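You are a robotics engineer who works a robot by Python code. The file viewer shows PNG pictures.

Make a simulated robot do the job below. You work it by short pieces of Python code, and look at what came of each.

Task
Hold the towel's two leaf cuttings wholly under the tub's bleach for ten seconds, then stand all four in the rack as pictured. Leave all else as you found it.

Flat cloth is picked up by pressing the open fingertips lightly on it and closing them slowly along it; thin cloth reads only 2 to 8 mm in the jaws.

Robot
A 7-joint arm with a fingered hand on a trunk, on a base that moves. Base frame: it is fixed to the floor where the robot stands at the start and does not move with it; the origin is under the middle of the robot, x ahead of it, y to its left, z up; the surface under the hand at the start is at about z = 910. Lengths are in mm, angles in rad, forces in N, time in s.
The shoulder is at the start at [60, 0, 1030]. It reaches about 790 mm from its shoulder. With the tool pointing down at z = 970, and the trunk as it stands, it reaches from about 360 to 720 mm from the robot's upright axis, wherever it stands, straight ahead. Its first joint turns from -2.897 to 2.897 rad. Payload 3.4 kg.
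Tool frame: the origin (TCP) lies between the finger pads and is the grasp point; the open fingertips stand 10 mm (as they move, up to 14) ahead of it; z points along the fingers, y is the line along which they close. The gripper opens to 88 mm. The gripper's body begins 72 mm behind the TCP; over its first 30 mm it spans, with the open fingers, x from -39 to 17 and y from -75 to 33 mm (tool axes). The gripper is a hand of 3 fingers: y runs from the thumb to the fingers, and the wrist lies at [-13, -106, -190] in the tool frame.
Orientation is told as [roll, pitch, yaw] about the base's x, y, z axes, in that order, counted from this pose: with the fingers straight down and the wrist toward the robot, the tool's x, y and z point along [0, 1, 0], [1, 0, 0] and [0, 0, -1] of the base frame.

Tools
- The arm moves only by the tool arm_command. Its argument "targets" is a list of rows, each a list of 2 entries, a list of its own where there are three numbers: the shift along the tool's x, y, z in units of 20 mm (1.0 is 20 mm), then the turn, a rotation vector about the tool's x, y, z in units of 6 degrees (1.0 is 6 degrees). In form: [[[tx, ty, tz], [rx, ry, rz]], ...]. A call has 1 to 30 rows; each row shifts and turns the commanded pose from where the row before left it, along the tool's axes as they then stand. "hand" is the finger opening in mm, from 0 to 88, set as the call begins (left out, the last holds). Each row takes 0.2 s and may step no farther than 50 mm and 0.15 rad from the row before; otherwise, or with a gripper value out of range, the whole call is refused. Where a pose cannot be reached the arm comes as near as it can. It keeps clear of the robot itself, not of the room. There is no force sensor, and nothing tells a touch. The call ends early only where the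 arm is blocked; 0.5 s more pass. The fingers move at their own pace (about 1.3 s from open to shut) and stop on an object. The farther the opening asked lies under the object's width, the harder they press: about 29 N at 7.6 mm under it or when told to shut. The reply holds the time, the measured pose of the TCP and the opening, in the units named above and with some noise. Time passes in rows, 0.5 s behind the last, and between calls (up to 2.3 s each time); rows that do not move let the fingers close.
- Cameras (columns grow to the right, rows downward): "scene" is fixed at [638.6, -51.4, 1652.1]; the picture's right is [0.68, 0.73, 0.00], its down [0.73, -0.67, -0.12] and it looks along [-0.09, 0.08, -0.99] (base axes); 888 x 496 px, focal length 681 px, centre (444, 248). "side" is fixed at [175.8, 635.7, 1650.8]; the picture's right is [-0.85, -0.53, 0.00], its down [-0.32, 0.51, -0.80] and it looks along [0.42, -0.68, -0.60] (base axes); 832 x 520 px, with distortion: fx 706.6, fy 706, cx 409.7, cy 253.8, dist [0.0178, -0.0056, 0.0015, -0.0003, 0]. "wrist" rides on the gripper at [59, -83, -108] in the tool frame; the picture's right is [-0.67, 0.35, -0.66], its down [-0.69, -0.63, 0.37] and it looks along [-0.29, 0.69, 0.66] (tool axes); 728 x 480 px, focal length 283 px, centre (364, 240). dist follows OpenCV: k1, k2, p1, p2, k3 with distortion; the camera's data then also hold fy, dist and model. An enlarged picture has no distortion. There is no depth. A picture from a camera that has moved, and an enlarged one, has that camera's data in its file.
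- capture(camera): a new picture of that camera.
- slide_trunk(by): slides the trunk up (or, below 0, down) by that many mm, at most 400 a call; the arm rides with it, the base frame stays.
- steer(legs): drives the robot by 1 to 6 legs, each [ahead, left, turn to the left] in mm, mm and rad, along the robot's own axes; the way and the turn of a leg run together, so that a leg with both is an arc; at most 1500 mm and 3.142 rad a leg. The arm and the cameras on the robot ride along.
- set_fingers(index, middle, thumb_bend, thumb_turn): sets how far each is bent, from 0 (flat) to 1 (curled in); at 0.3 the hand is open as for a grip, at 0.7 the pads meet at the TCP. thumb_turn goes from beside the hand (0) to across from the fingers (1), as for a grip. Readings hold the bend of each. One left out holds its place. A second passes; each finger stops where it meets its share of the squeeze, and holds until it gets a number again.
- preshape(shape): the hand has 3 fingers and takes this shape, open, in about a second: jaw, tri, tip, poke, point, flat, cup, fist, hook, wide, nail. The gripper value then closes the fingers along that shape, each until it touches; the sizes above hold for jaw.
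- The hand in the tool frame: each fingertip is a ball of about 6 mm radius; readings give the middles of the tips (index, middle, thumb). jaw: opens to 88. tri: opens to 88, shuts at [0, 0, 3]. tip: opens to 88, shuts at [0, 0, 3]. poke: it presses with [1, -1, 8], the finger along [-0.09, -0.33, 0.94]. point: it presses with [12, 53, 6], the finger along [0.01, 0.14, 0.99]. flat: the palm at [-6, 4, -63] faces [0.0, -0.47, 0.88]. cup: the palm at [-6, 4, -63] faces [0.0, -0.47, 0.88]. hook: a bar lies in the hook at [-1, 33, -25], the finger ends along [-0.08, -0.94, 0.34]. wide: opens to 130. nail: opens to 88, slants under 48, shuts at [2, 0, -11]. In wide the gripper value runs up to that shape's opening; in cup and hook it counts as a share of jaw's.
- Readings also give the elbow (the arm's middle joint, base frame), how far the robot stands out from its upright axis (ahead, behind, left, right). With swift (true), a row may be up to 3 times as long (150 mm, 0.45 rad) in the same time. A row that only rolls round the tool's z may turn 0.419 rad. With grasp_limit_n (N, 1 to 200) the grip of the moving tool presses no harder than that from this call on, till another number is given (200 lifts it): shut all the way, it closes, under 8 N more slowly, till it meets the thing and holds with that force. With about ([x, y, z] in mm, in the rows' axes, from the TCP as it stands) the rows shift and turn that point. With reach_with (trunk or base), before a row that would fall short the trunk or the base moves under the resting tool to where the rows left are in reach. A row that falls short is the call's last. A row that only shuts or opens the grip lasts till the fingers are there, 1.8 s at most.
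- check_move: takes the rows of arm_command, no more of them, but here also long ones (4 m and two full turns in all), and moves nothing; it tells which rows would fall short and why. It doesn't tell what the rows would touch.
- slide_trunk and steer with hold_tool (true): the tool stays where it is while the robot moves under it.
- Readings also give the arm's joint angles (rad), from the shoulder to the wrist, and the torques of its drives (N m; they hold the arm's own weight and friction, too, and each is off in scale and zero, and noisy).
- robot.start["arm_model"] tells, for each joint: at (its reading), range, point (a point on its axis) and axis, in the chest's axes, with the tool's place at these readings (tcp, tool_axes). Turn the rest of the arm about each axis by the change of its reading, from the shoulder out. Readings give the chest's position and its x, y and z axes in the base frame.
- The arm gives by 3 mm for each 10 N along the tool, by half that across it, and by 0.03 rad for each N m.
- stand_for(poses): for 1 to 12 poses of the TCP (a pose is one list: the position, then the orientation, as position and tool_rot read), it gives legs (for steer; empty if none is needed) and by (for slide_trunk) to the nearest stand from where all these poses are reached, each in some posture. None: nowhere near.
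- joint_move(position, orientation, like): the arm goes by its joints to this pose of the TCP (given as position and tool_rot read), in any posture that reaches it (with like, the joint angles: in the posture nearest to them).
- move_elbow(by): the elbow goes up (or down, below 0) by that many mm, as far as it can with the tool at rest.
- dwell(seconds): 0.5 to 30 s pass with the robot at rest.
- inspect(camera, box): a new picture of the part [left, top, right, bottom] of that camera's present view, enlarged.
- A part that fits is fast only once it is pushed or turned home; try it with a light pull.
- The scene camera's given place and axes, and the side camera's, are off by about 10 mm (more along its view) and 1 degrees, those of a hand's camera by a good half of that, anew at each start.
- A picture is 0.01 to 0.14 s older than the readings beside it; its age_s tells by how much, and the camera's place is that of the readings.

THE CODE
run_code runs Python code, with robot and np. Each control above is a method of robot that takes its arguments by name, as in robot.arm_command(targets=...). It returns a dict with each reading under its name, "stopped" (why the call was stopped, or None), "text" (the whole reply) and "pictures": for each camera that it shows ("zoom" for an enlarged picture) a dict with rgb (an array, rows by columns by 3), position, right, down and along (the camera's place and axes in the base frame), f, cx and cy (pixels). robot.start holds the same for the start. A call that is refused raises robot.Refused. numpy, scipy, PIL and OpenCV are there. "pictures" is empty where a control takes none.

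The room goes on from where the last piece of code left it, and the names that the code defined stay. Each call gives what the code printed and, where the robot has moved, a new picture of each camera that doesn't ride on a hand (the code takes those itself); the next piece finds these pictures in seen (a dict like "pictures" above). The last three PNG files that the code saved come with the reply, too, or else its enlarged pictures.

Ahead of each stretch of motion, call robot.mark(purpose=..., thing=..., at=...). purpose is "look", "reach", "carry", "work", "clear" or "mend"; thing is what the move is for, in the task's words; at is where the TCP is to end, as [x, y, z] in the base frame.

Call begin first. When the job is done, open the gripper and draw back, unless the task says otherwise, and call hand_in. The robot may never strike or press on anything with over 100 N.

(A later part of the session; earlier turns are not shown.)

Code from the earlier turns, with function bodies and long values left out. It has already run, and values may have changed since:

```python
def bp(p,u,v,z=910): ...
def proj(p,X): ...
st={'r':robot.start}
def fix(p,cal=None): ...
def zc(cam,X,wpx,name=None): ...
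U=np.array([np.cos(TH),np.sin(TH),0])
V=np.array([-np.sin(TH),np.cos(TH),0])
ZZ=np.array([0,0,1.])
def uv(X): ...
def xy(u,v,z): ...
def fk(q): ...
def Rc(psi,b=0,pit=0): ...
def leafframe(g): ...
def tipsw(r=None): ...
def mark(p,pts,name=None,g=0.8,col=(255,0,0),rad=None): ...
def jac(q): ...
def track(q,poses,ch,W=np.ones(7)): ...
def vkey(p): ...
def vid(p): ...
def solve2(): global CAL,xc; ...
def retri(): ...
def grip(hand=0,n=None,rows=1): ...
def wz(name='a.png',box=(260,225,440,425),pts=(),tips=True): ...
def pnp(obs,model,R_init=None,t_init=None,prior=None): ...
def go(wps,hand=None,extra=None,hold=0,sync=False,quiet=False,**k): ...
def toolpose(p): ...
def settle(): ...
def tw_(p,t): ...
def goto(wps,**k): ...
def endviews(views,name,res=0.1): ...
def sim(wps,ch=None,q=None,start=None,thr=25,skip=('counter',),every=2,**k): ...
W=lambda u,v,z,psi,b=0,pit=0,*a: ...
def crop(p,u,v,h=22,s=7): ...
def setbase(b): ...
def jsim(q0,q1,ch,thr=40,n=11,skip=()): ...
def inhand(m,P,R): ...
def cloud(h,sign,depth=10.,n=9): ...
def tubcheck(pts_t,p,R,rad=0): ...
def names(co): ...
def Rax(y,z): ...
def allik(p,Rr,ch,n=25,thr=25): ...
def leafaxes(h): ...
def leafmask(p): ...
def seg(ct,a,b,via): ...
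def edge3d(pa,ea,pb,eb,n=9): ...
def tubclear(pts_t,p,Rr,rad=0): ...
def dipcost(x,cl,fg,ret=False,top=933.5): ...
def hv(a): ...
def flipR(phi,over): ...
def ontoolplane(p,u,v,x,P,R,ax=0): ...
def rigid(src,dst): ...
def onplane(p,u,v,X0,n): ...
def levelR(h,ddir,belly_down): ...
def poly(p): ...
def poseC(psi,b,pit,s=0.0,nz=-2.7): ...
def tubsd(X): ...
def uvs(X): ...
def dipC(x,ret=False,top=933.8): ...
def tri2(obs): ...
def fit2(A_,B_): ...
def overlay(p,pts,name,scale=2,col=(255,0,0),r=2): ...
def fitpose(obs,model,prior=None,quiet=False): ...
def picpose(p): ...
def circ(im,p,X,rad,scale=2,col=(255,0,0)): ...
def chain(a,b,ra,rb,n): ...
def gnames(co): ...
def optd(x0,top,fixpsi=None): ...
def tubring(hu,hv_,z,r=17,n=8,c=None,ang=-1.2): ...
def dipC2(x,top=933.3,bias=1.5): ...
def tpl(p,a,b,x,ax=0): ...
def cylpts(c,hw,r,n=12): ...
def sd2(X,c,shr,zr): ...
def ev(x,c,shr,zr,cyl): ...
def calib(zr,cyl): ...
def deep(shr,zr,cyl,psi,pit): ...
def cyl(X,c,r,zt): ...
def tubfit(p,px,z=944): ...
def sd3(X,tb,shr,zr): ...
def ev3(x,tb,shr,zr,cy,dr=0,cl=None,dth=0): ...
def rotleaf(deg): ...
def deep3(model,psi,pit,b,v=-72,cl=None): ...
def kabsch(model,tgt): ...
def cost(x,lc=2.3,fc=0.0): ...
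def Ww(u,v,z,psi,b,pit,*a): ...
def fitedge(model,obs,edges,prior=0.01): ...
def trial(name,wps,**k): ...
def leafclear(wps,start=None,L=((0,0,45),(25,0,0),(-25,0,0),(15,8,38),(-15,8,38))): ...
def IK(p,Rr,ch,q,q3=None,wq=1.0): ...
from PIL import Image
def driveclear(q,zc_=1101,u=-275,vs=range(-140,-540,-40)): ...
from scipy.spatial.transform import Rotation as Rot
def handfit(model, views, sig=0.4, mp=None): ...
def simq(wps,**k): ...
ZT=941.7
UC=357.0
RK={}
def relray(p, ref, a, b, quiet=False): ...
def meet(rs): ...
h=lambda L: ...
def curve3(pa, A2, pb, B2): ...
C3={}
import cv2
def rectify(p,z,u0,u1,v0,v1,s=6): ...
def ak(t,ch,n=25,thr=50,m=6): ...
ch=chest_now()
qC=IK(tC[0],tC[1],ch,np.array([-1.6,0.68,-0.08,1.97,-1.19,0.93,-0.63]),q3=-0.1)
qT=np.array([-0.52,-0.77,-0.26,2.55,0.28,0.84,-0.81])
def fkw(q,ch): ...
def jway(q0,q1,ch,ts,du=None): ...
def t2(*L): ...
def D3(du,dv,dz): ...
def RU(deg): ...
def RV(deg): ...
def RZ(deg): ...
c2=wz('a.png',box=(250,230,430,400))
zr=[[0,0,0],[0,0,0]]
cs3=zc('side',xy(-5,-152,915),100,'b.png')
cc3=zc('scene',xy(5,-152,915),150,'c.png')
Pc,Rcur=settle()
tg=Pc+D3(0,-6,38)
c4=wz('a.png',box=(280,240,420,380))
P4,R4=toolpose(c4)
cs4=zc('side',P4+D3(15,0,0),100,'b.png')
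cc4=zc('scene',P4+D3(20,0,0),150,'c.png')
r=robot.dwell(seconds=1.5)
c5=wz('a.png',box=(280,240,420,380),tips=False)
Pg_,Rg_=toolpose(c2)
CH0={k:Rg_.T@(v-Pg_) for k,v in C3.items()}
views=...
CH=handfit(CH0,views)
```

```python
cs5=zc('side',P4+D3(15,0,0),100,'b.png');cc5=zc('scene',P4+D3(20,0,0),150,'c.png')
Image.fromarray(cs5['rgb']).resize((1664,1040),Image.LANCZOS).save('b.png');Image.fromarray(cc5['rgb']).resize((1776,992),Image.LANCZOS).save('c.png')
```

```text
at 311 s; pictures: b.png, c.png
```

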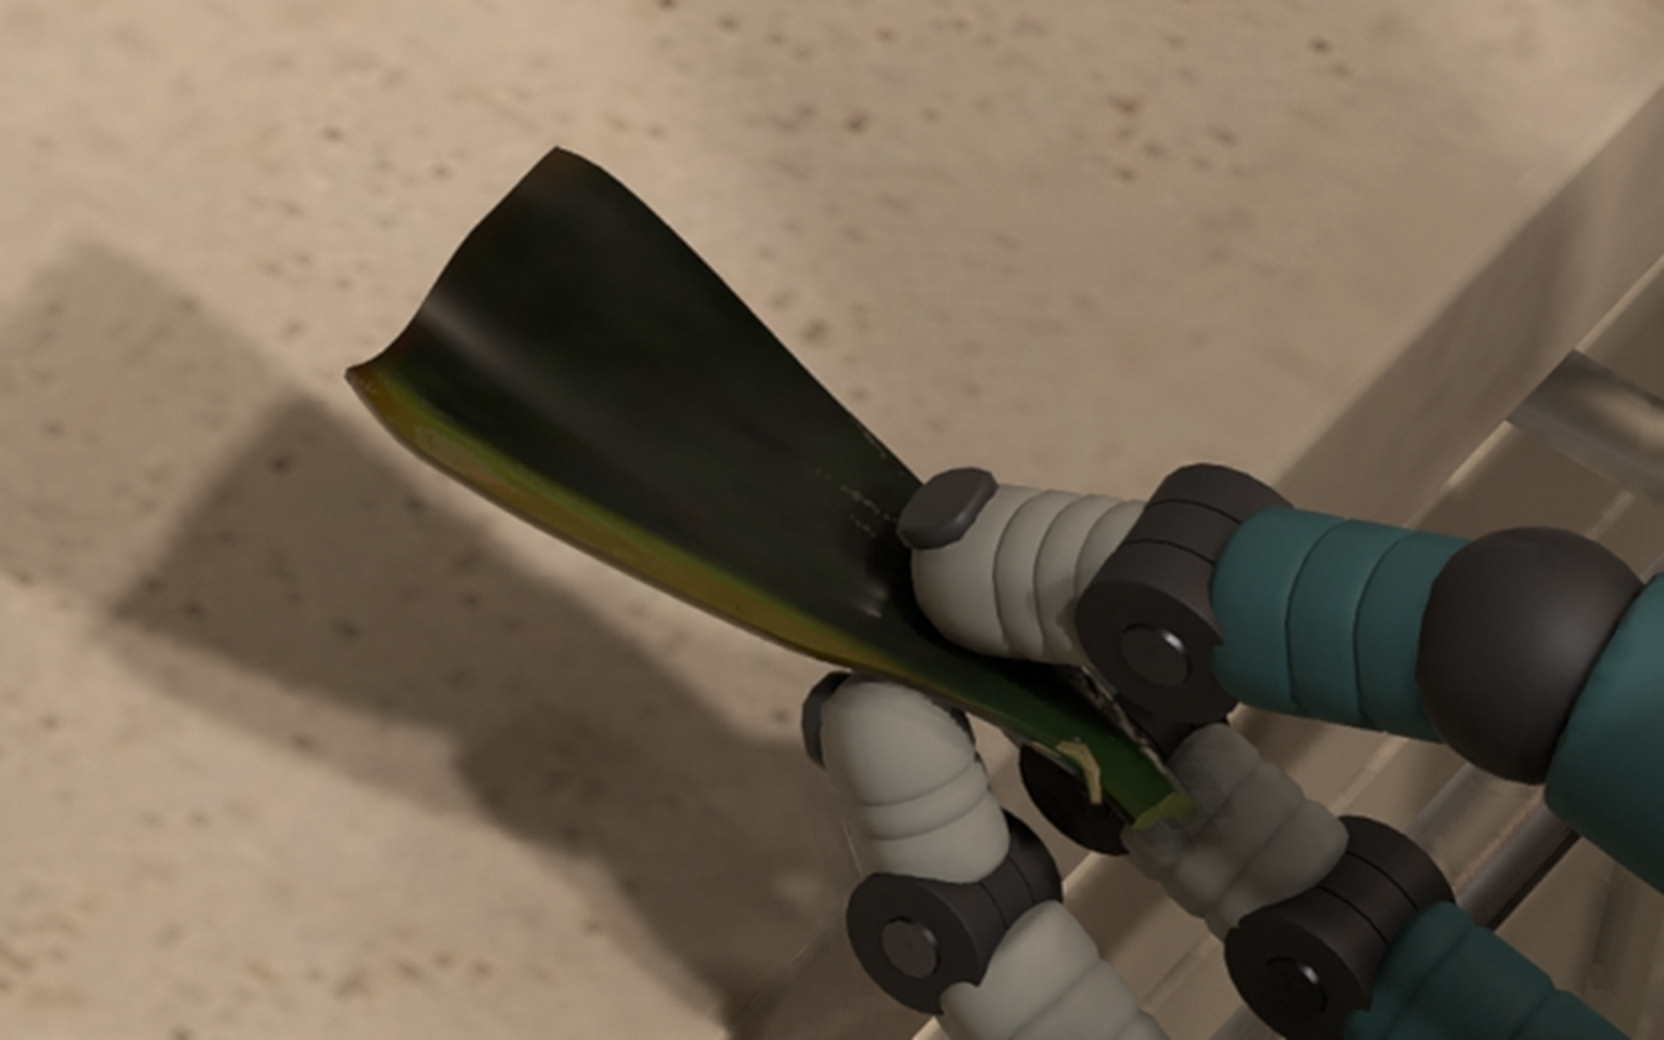

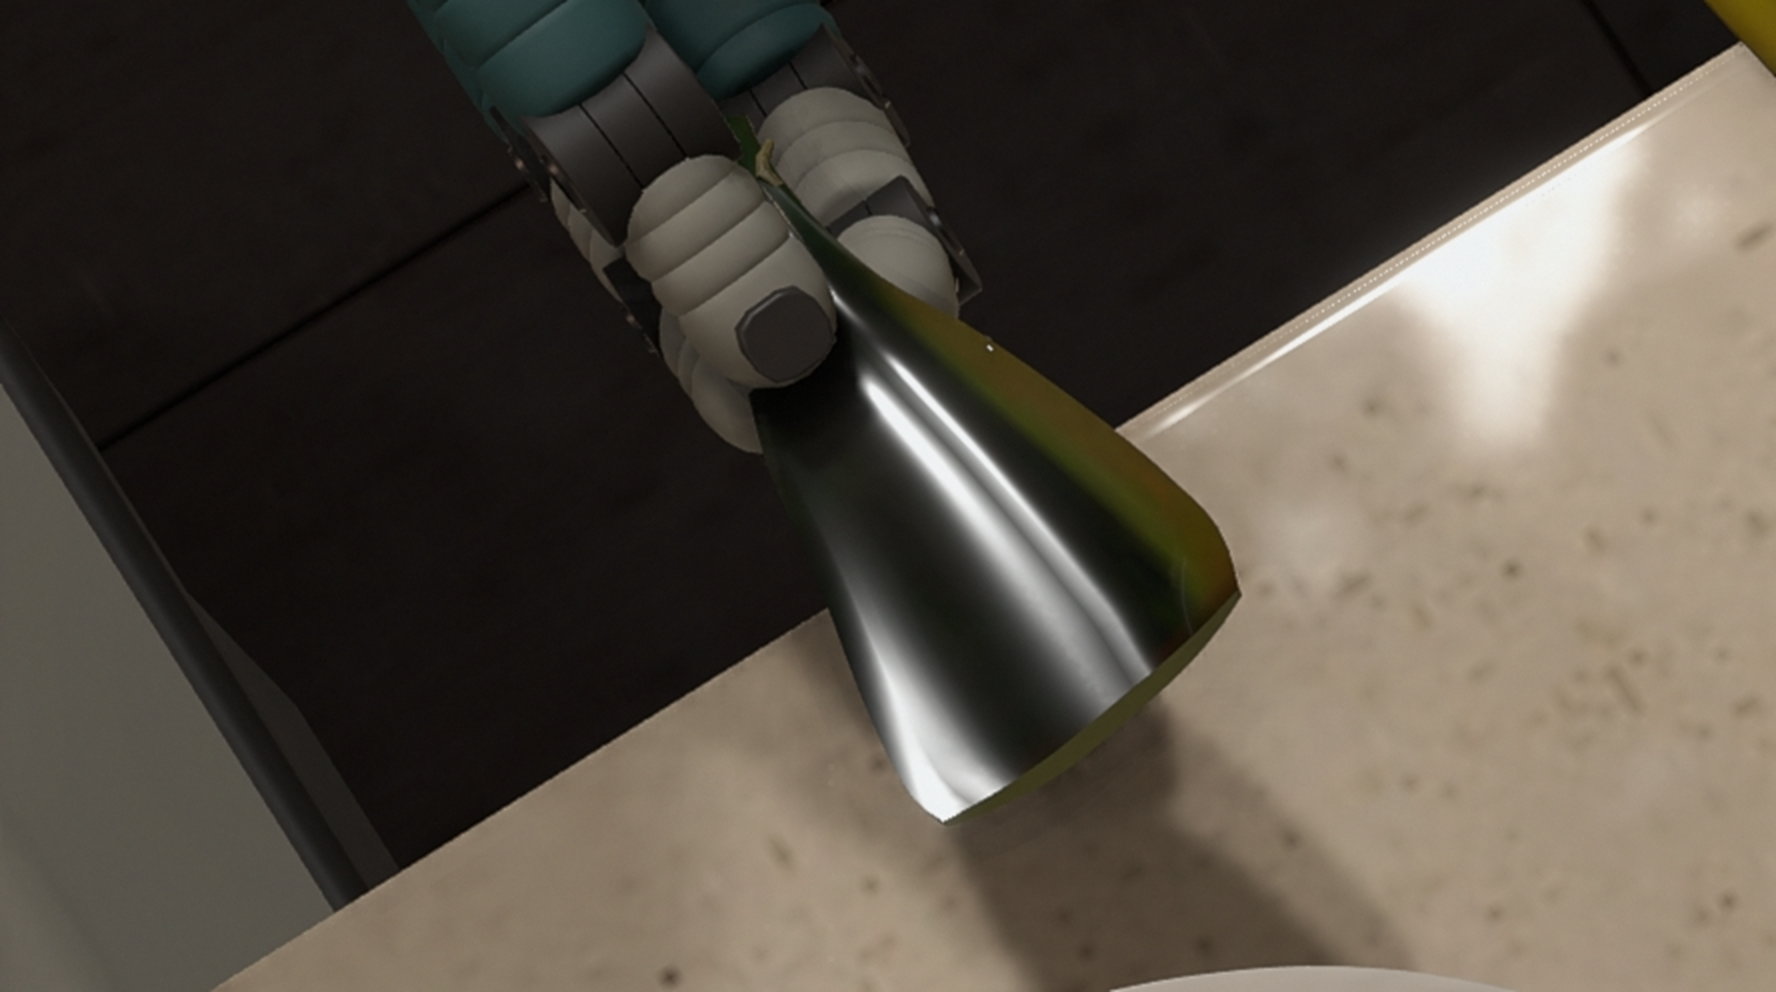

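```python
views=[(cc5,P4,R4,1.5,h([('bL',1241,594),('bR',945,826),('nub',770,142)])),
(cs5,P4,R4,1.5,h([('bL',347,373),('bR',556,148),('nub',1097,802),('tR',1197,811),('tL',1137,826)])),
(c5,P4,R4,0.3,h([('bL',556,834),('bR',257,630),('tR',1005,378)]))]
CH5=handfit(CH0,views)
for k in ['bL','bR','tR','tL']: print(k,np.round(CH[k],1),np.round(CH5[k],1))
LC=(tuple(CH5['bL']),tuple(CH5['bR']),(-23,-20,46),(10,-20,49))
midr=jway(qT,qC,ch,[0.65,0.45,0.25],du=[-40,-22,-8])
wa=midr+[Ww(-56,-480,1278,57,0,0),Ww(-56,-560,1278,52,0,0),Ww(-40,-630,1270,28,0,0)]
print([uv(w[0]) for w in wa])
sim(wa,thr=50,every=3,skip=());print(leafclear(wa,L=LC))
```

```text
res [-0.2, 0.1, -0.0, -0.1, 0.2, -0.0, -0.0, -0.1, 0.2, 0.2, 0.2, 0.2, -0.2, 0.0, -0.1, -0.3, -0.0, -0.1, 0.3, 0.5, -0.1, 0.1, 0.2, 0.1, -0.2, -0.1, -0.1, 0.1, 0.0, -0.1, -0.0, 0.2, -0.0, -0.1]
shift [ 0.6 -2.4 -0.6] rot [ 9.7 -0.3 -3. ] offs [-0.2 -0.3  1.   1.9 -0.1  0.1]
sd [0.5 0.5 0.7] [0.3 0.3 0.8]
bL [-23.2  -9.4  49.7] [-22.9 -11.4  49.1]
bR [ 10.  -11.4  52.7] [ 10.3 -12.8  52.2]
tR [ -2.5   2.6 -19.3] [ -2.2   3.4 -19.3]
tL [ -7.7   2.3 -16.8] [ -7.4   2.9 -16.8]
[array([ -28.7, -286.8,  984.5]), array([ -10.7, -343.2, 1011.5]), array([  -5.8, -375.5, 1040. ]), array([  -9.2, -384. , 1088. ]), array([  -1. , -468.5, 1088. ]), array([  47.5, -568.8, 1080. ])]
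0 [-0.93, 0.59, 0.65, 2.09, -1.47, 1.21, -0.48] e0 [-129. -362. 1302.] [-195. -162. 1071.] {'counter': (25, 'hand10')}
3 [-0.78, 0.43, 0.73, 2.14, -1.15, 1.16, -0.42] e0 [-137. -400. 1328.] [-172. -175. 1115.] {'counter': (39, 'hand10')}
6 [-0.58, 0.21, 0.77, 2.21, -0.78, 1.06, -0.46] e0 [-163. -446. 1352.] [-134. -203. 1157.] {}
9 [-0.4, -0.08, 0.67, 2.3, -0.37, 0.92, -0.68] e0 [-219. -487. 1364.] [ -82. -259. 1199.] {}
12 [-0.34, -0.3, 0.43, 2.37, -0.01, 0.88, -0.89] e0 [-264. -510. 1360.] [ -44. -327. 1235.] {}
15 [-0.31, -0.47, 0.19, 2.43, 0.24, 0.9, -1.0] e0 [-300. -529. 1349.] [ -31. -398. 1260.] {'leaves': (42, 'hand0')}
18 [-0.3, -0.66, -0.01, 2.51, 0.44, 0.91, -1.01] e0 [-342. -548. 1328.] [ -47. -459. 1276.] {'leaves': (43, 'hand5')}
21 [-0.18, -0.76, -0.3, 2.54, 0.39, 1.0, -1.14] e0 [-367. -546. 1313.] [ -56. -552. 1278.] {'leaves': (33, 'hand9')}
24 [-0.04, -0.6, -0.47, 2.44, 0.34, 0.89, -1.13] e0 [-335. -528. 1334.] [ -43. -620. 1271.] {}
25 [-0.03, -0.56, -0.49, 2.42, 0.34, 0.86, -1.12] e0 [-327. -527. 1339.] [ -40. -630. 1270.] {}
rows 26 maxerr 0.0 max dq [0.1 0.1 0.1 0.  0.1 0.1 0.1] worst {'counter': (25, 'hand10', 0), 'leaves': (33, 'hand9', 21)} end [-0.03, -0.56, -0.49, 2.42, 0.34, 0.86, -1.12]
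{'pot': (39, 11)}
at 311 s; pictures: none, as the robot has not moved
```

```python
wb=[W(115,-665,1078,0,0,-3),W(290,-738,1050,0,0,11),W(354,-749,1008,0,0,14,25)]
sim(wa+wb,thr=45,every=4,skip=());print(leafclear(wa+wb,L=LC))
robot.mark(purpose='carry',thing='pointed leaf cutting',at=[float(x) for x in wb[-1][0]])
r=goto(wa)
c6=wz('a.png',box=(280,240,420,380),tips=False)
```

```text
0 [-0.92, 0.59, 0.65, 2.09, -1.46, 1.21, -0.49] e0 [-129. -363. 1303.] [-193. -162. 1072.] {'counter': (24, 'hand10')}
4 [-0.71, 0.35, 0.75, 2.16, -1.02, 1.13, -0.42] e0 [-144. -417. 1338.] [-159. -183. 1131.] {'counter': (44, 'hand10')}
8 [-0.44, -0.01, 0.72, 2.28, -0.49, 0.95, -0.6] e0 [-203. -478. 1362.] [ -97. -241. 1188.] {}
12 [-0.34, -0.32, 0.41, 2.37, 0.01, 0.88, -0.9] e0 [-268. -512. 1359.] [ -42. -333. 1237.] {}
16 [-0.31, -0.56, 0.09, 2.47, 0.33, 0.9, -1.01] e0 [-319. -539. 1341.] [ -37. -426. 1269.] {}
20 [-0.22, -0.77, -0.23, 2.55, 0.42, 0.98, -1.1] e0 [-366. -549. 1313.] [ -56. -530. 1278.] {'leaves': (33, 'hand9')}
24 [-0.03, -0.56, -0.49, 2.41, 0.34, 0.86, -1.11] e0 [-327. -527. 1339.] [ -39. -629. 1270.] {}
28 [0.05, -0.16, -0.53, 2.13, 0.4, 0.68, -0.86] e0 [-229. -525. 1364.] [  25. -681. 1270.] {}
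32 [0.16, 0.44, -0.53, 1.64, 1.15, 0.69, -1.35] e0 [ -82. -548. 1325.] [ 138. -744. 1221.] {}
36 [0.26, 0.76, -0.43, 1.32, 1.33, 0.65, -1.41] e0 [ -23. -575. 1269.] [ 205. -762. 1167.] {}
rows 37 maxerr 0.0 max dq [0.1 0.2 0.1 0.1 0.2 0.1 0.2] worst {'counter': (24, 'hand10', 0), 'leaves': (33, 'hand9', 20)} end [0.26, 0.76, -0.43, 1.32, 1.33, 0.65, -1.41]
{'pot': (39, 11), 'soil': (31, 31), 'rack': (12, 36)}
t 316.6 stopped None gap 0.0 q [0.01, -0.541, -0.464, 2.419, 0.379, 0.862, -1.148] 
 uv [  46.7 -568.8 1076.5] err [-0.8 -0.1 -3.5] rot err [ 0.5  0.2 -0. ] elbow [-324. -525. 1340.] 
 tips [[48.1, -562.0, 1073.0], [54.7, -574.5, 1073.4], [41.3, -572.7, 1075.1]] tq [0.56, -1.05, 1.15, -4.78, 0.24, -0.23, 0.04]
at 317 s; pictures: scene, side, a.png
```

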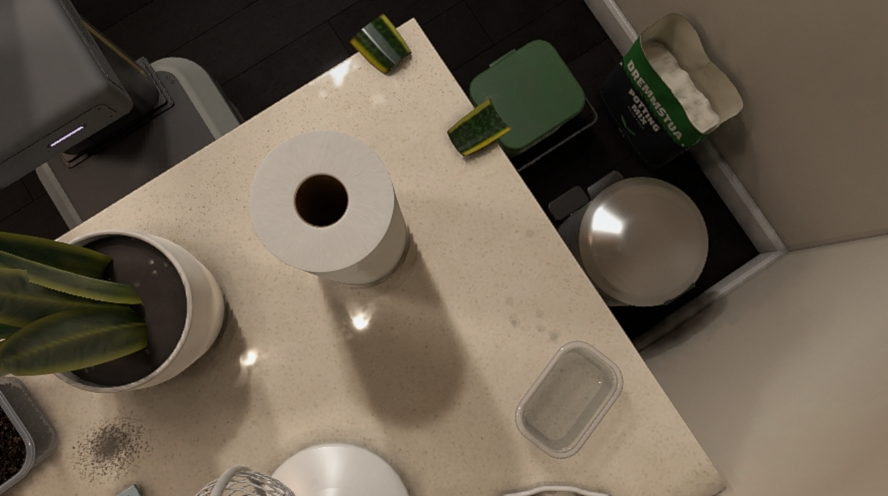

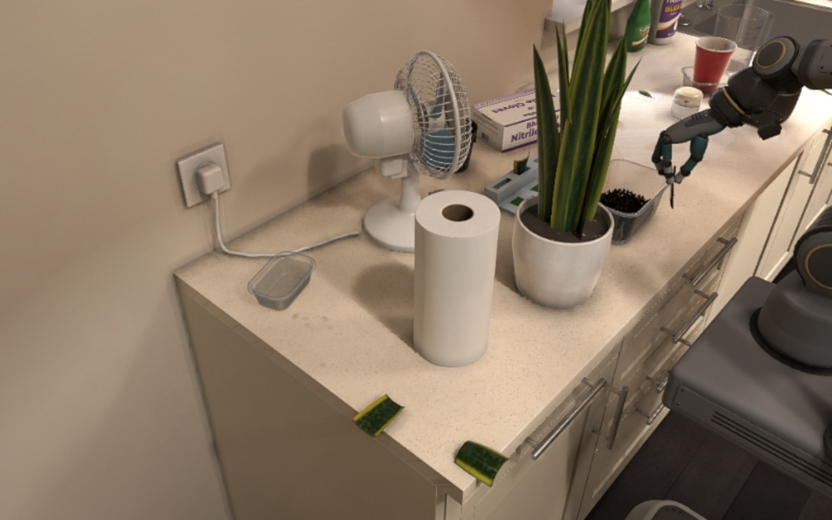

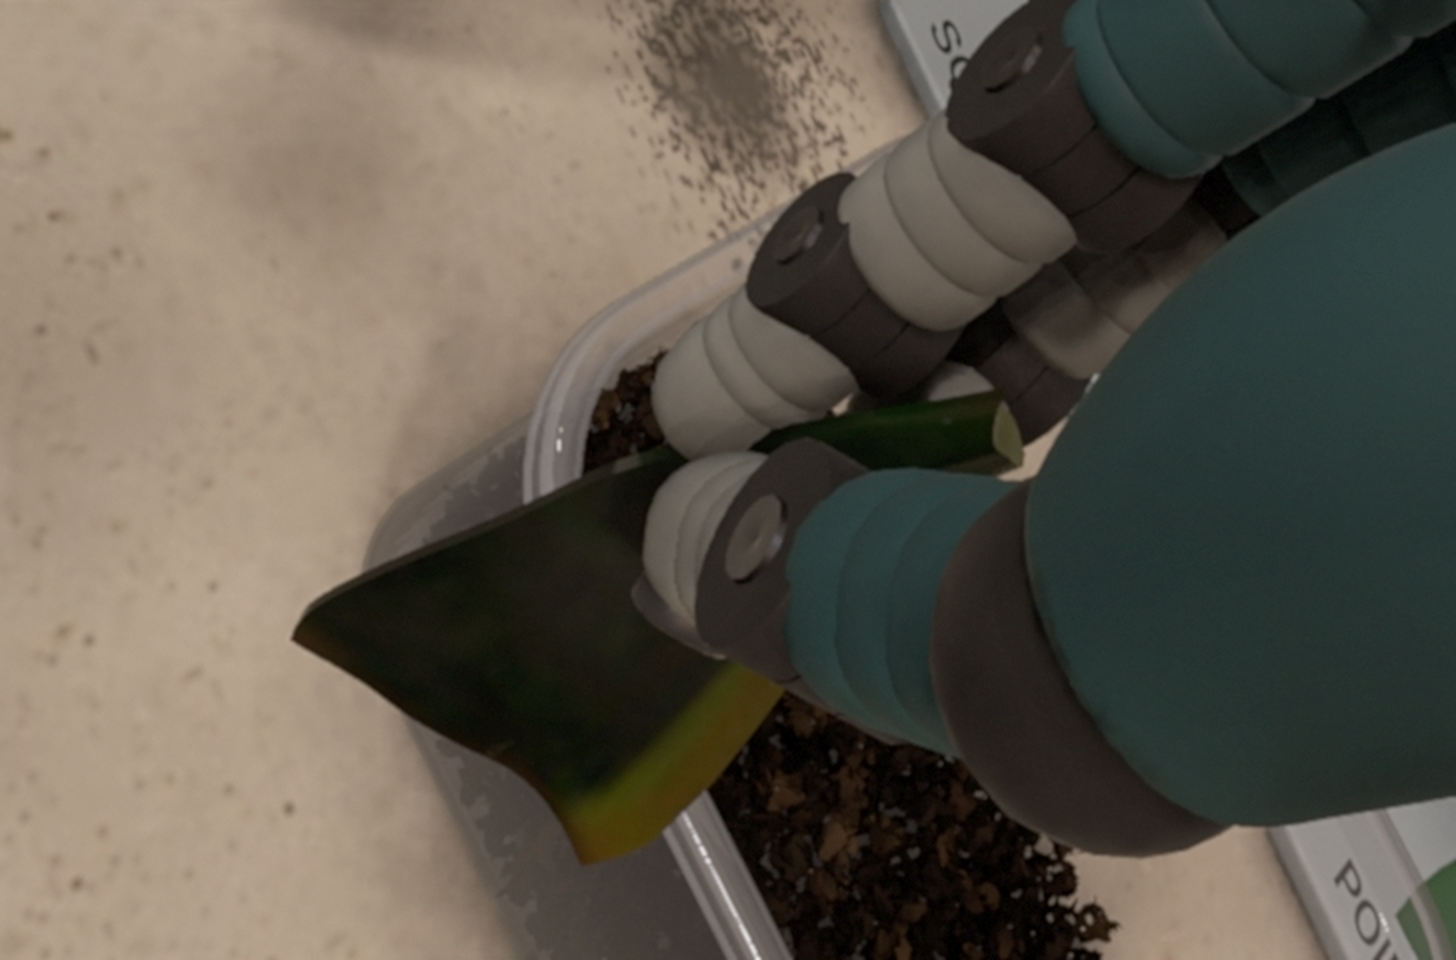

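```python
P6,R6=toolpose(c6)
cs6=zc('side',P6+D3(-5,-5,-20),80,'b.png');Image.fromarray(cs6['rgb']).resize((1664,1040),Image.LANCZOS).save('b.png')
CH6=handfit(CH5,[(c6,P6,R6,0.2,h([('bL',583,864),('bR',292,638),('tR',1000,392)]))])
for k in ['bL','bR','tR','tL','L2','R2']: print(k,np.round(CH5[k],1),np.round(CH6[k],1),np.round(np.array(proj(fix(cs6),P6+R6@CH6[k]))*2))
print(st['r']['fingertips'])
```

```text
res [-0.0, 0.0, 0.0, -0.0, -0.0, -0.0, 0.0, 0.0, -0.1, -0.0, 0.0, -0.0, -0.1, 0.1]
shift [-2.1 -0.2  0.9] rot [-1.5 -3.9  4.9] offs [0. 0.]
sd [1.5 1.6 2.5] [1.2 0.7 1.1]
bL [-22.9 -11.4  49.1] [-26.5 -12.4  48.9] [820. 690.]
bR [ 10.3 -12.8  52.2] [  6.4 -10.8  54.2] [802. 962.]
tR [ -2.2   3.4 -19.3] [ -2.5   2.6 -18.4] [832.  66.]
tL [ -7.4   2.9 -16.8] [ -7.7   1.7 -16.3] [835.  59.]
L2 [-10.1  -0.1   4.1] [-11.5  -1.    4.6] [807. 277.]
R2 [ 4.6 -0.7  2.3] [ 3.2 -0.4  3.8] [810. 362.]
[[5.3, 4.5, 3.5], [-8.8, 4.4, 3.0], [-0.9, -6.6, 1.4]]
at 317 s; pictures: b.png
```

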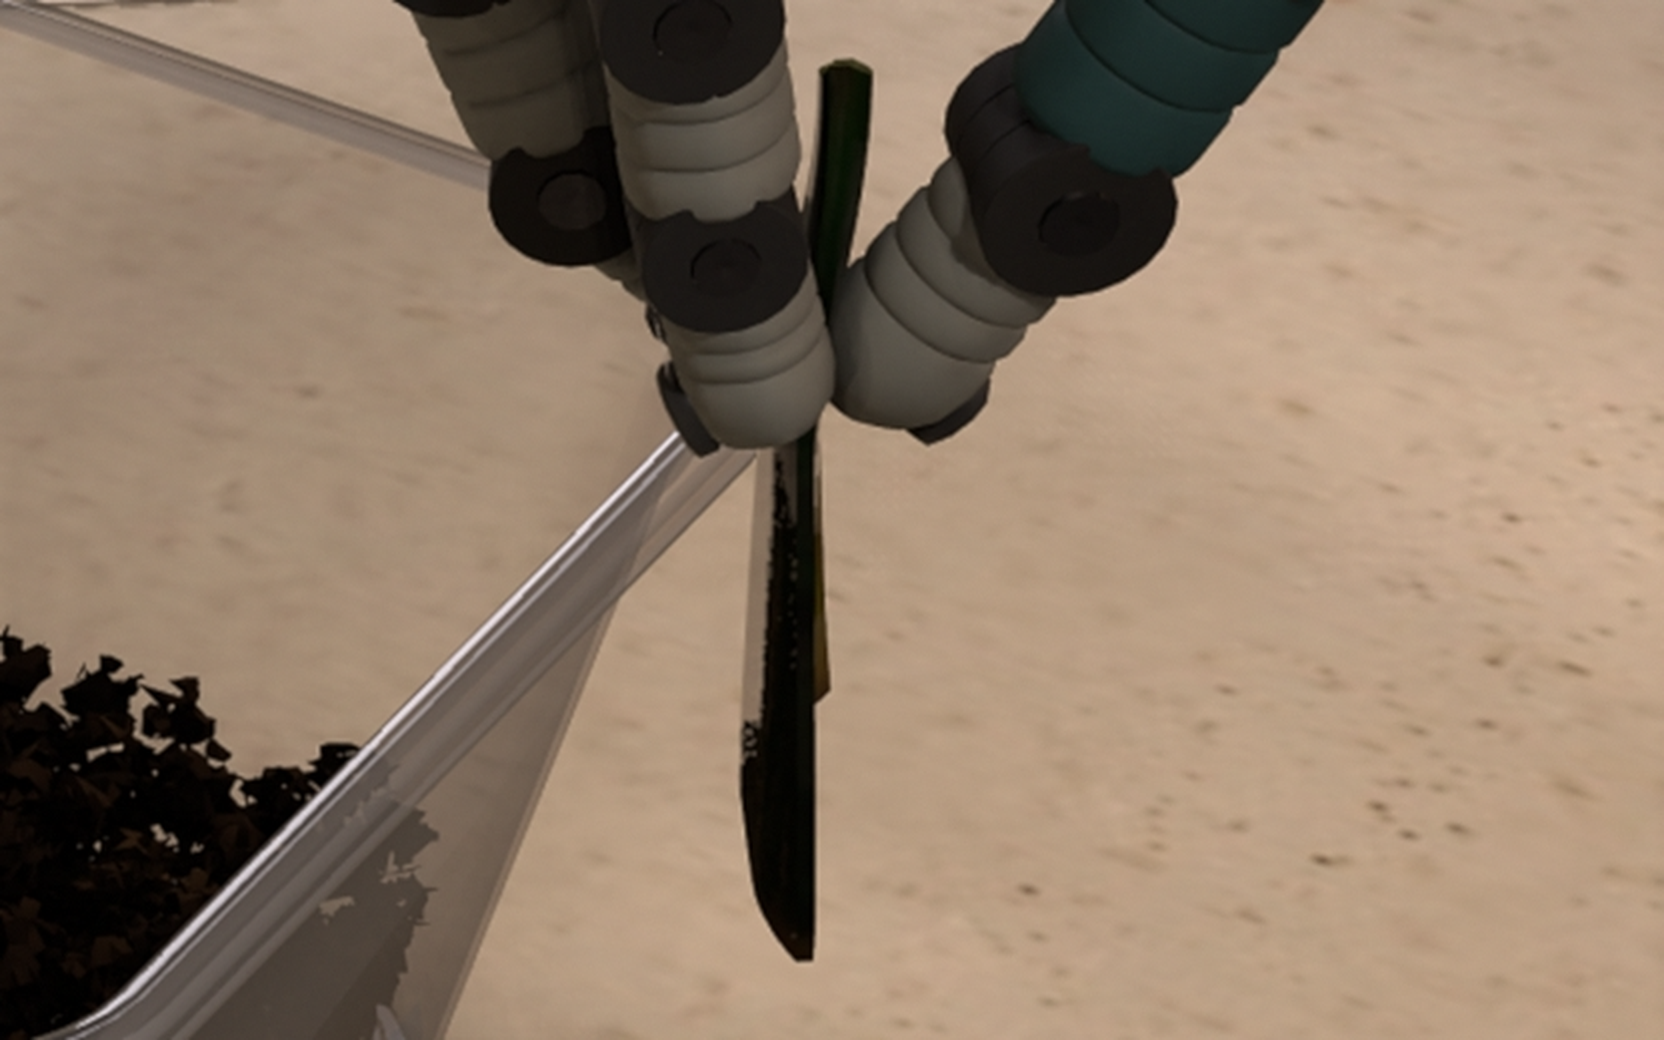

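```python
def leafframe(Hm,top,bot,pos,neg):
    t=np.mean([Hm[k] for k in top],0);b=np.mean([Hm[k] for k in bot],0)
    a=(b-t)/np.linalg.norm(b-t);w=np.mean([Hm[k] for k in pos],0)-np.mean([Hm[k] for k in neg],0);w-=(w@a)*a;w/=np.linalg.norm(w)
    return b,np.c_[w,np.cross(a,w),a]
RW=np.c_[V,U,-ZZ]
def aimC(Hm,zlow,du=0,dv=0,nk=2.4):
    b,F=leafframe(Hm,['tL','tR'],['bL','bR'],['bR','R7'],['bL','L7'])
    Rt=RW@F.T
    c=b+F[:,1]*nk
    low=min((Rt@(Hm[k]-c))[2] for k in ('bL','bR'))
    return xy(UC+du,-755.3+dv,zlow-low)-Rt@c,Rt
Pt,Rt=aimC(CH6,ZT+10);print(uv(Pt),np.round(np.degrees(Rot.from_matrix(RW.T@Rt).as_rotvec()),1))
wb=[W(115,-665,1078,0,0,-3),(Pt+D3(-60,10,42),Rc(0,0,9)),(Pt,Rt,22)]
sim(wb,thr=45,every=4,skip=());print(leafclear(wb,L=LC))
robot.mark(purpose='carry',thing='pointed leaf cutting',at=[float(x) for x in Pt])
r=goto(wb)
c7=wz('a.png',box=(265,260,405,400),tips=False)
c7b=wz('b.png',box=(100,130,430,440),tips=False)
```

```text
[ 355.4 -748.9 1006.4] [-11.1   4.4  -3.7]
0 [0.02, -0.5, -0.47, 2.39, 0.38, 0.84, -1.12] e0 [-314. -523. 1345.] [ -34. -637. 1267.] {}
4 [0.08, -0.09, -0.5, 2.08, 0.48, 0.67, -0.91] e0 [-211. -527. 1363.] [  39. -688. 1266.] {}
8 [0.22, 0.5, -0.46, 1.54, 1.08, 0.69, -1.27] e0 [ -71. -558. 1315.] [ 157. -750. 1220.] {}
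12 [0.34, 0.83, -0.37, 1.16, 1.2, 0.79, -1.28] e0 [ -18. -594. 1253.] [ 217. -783. 1171.] {'gloves': (42, 'hand10')}
rows 13 maxerr 0.0 max dq [0.1 0.2 0.  0.2 0.2 0.  0.1] worst {'gloves': (42, 'hand10', 12)} end [0.34, 0.83, -0.37, 1.16, 1.2, 0.79, -1.28]
{'soil': (27, 6), 'rack': (12, 12)}
t 319.9 stopped None gap 0.0 q [0.36, 0.831, -0.342, 1.148, 1.164, 0.782, -1.262] 
 uv [ 357.2 -750.8 1008.8] err [ 1.8 -1.9  2.4] rot err [-0. -0.  0.] elbow [ -19. -596. 1255.] 
 tips [[356.6, -745.5, 1006.6], [364.0, -759.7, 1006.8], [353.9, -750.2, 1007.5]] tq [0.37, -13.2, -0.86, -4.66, 0.45, -0.18, -0.03]
at 320 s; pictures: scene, side, a.png, b.png
```

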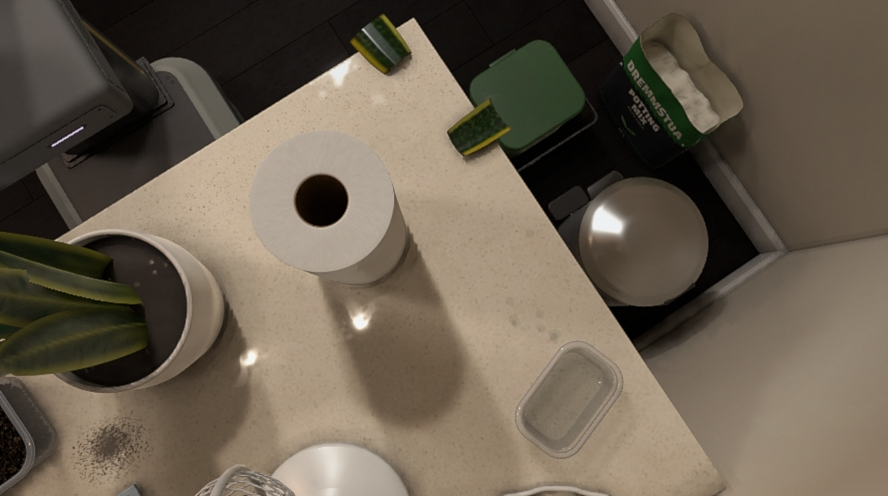

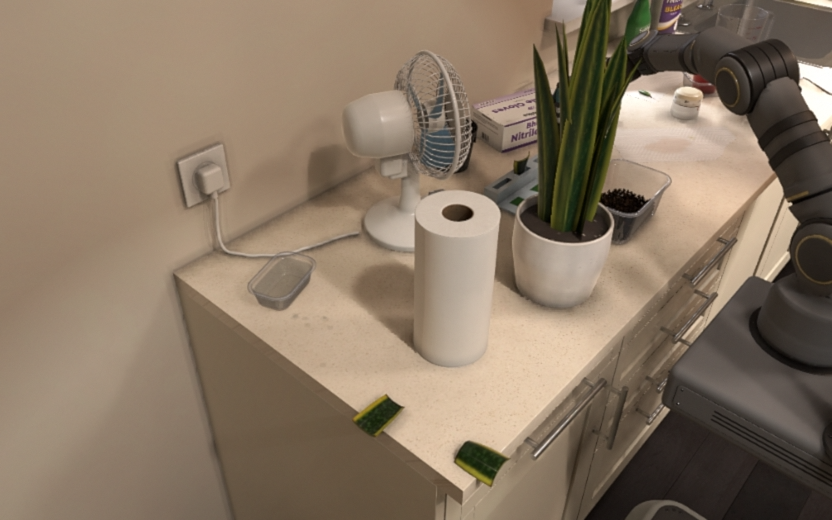

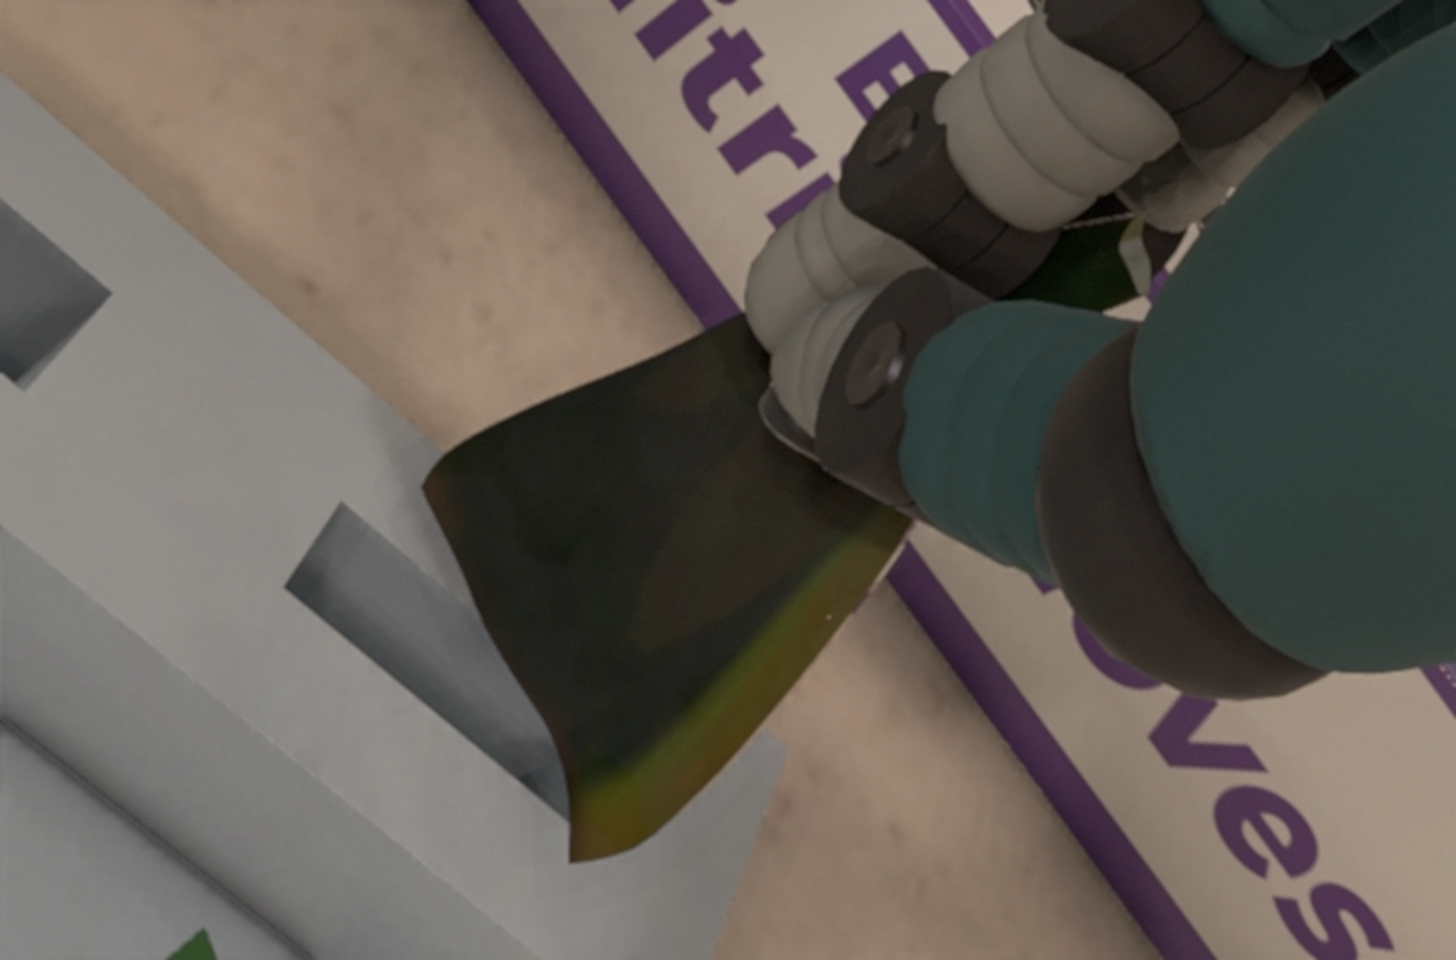

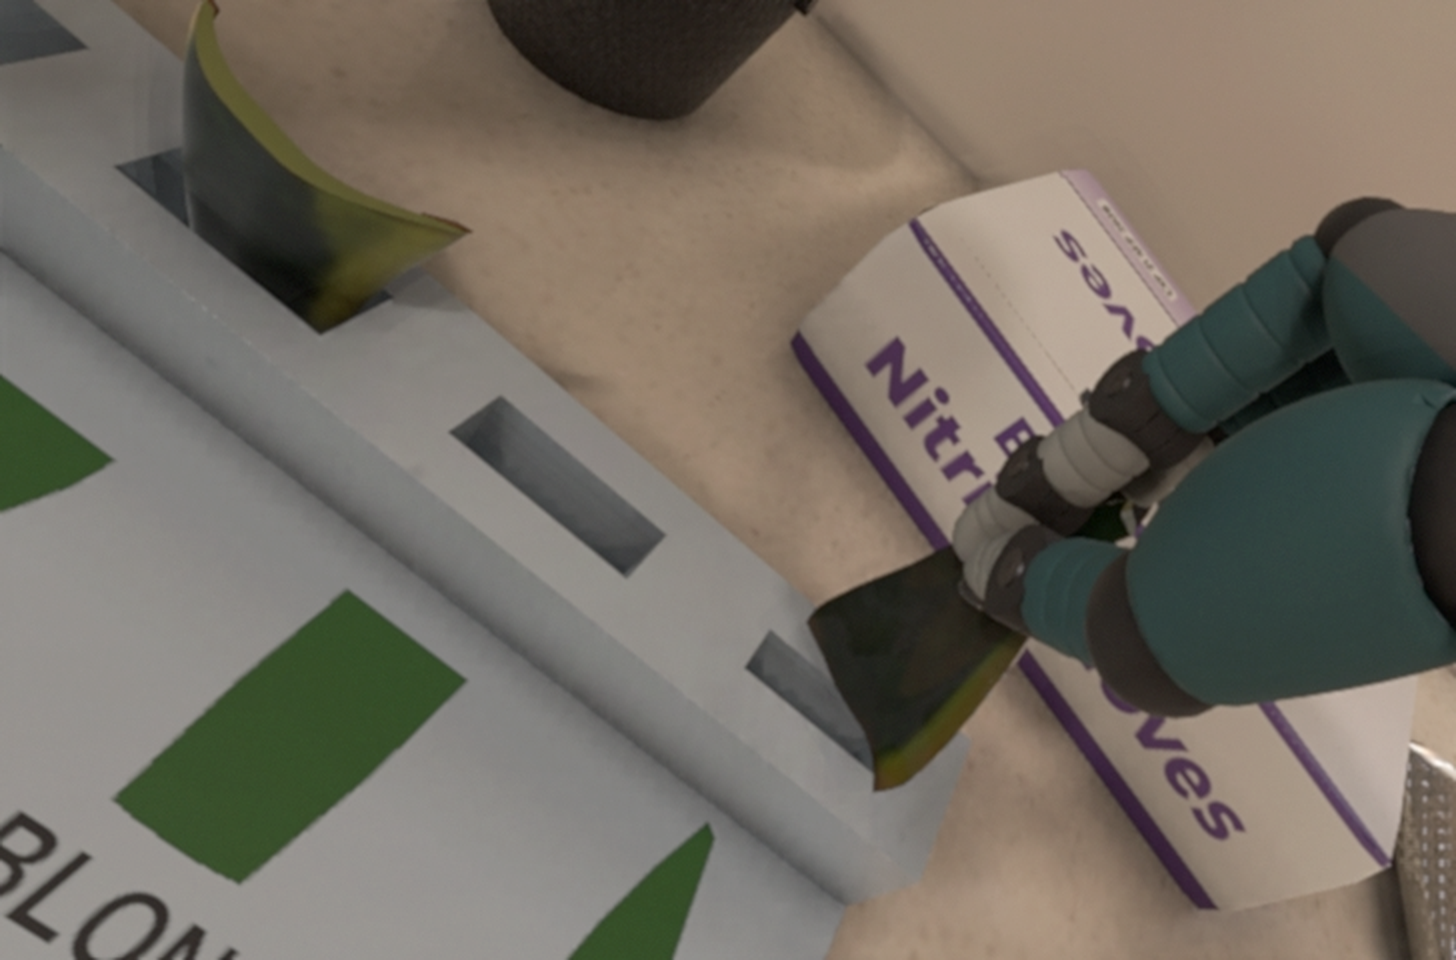

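```python
P7,R7=toolpose(c7)
print(st['r']['fingertips'])
CH7=handfit(CH6,[(c7,P7,R7,0.2,h([('bL',571,862),('bR',423,485),('tR',1143,221)]))])
for k in ['bL','bR','tR','tL','L2','R2','L7','R7']: print(k,np.round(CH6[k],1),np.round(CH7[k],1),uv(P7+R7@CH7[k]))
for k,a,b in [('s4FL',342,501),('s4NL',285,586),('s3FR',111,293),('s3NR',22,390),('tFR',787,748)]: print(k,uv(bp(fix(c7),a/2,b/2,ZT)),uv(RK[k]))
def ov2(p,pts,name):
    im=cv2.resize(p['rgb'],None,fx=2,fy=2,interpolation=cv2.INTER_CUBIC).copy()
    for X in pts:
        a,b=proj(fix(p),X);cv2.circle(im,(int(round(2*a)),int(round(2*b))),3,(255,0,0),-1)
    Image.fromarray(im).save(name)
ov2(c7,[P7+R7@v for v in CH7.values()],'a.png')
cs7=zc('side',xy(357,-752,975),110,'b.png');Image.fromarray(cs7['rgb']).resize((1664,1040),Image.LANCZOS).save('b.png')
```

```text
[[5.2, -0.8, 2.5], [-9.5, 5.7, 2.5], [0.8, -3.5, 0.7]]
res [-0.0, 0.0, 0.0, 0.0, 0.0, -0.0, -0.0, 0.0, 0.0, -0.1, -0.1, 0.1, -0.1, 0.7]
shift [ 0.8 -2.  -2.1] rot [ 6.8 -7.1 38.4] offs [-0.  0.]
sd [1.7 1.9 2.7] [2.2 0.7 1.4]
bL [-26.5 -12.4  48.9] [-18.8 -29.1  42.9] [ 338.2 -767.6  959.9]
bR [  6.4 -10.8  54.2] [ 5.4 -8.6 53.2] [ 358.6 -741.6  955.5]
tR [ -2.5   2.6 -18.4] [ -4.4   7.2 -18.8] [ 361.  -756.3 1028.3]
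tL [ -7.7   1.7 -16.3] [ -8.1   3.  -17.6] [ 357.4 -760.1 1026. ]
L2 [-11.5  -1.    4.6] [-10.9  -4.6   2.2] [ 354.  -761.8 1005. ]
R2 [ 3.2 -0.4  3.8] [0.2 5.  3.7] [ 362.8 -750.  1006.2]
L7 [-27.3 -10.9  42.3] [-19.9 -27.5  36.3] [ 338.7 -769.2  966.6]
R7 [ 8.2 -9.3 46.2] [ 6.4 -5.1 45.7] [ 360.5 -740.9  963.6]
s4FL [ 361.4 -739.5  941.7] [ 361.9 -738.   941.7]
s4NL [ 351.6 -739.5  941.7] [ 352.2 -738.   941.7]
s3FR [ 362.5 -711.1  941.7] [ 362.9 -709.4  941.7]
s3NR [ 350.2 -711.   941.7] [ 351.1 -709.4  941.7]
tFR [ 372.2 -792.6  941.7] [ 372.8 -791.2  941.7]
at 320 s; pictures: a.png, b.png
```

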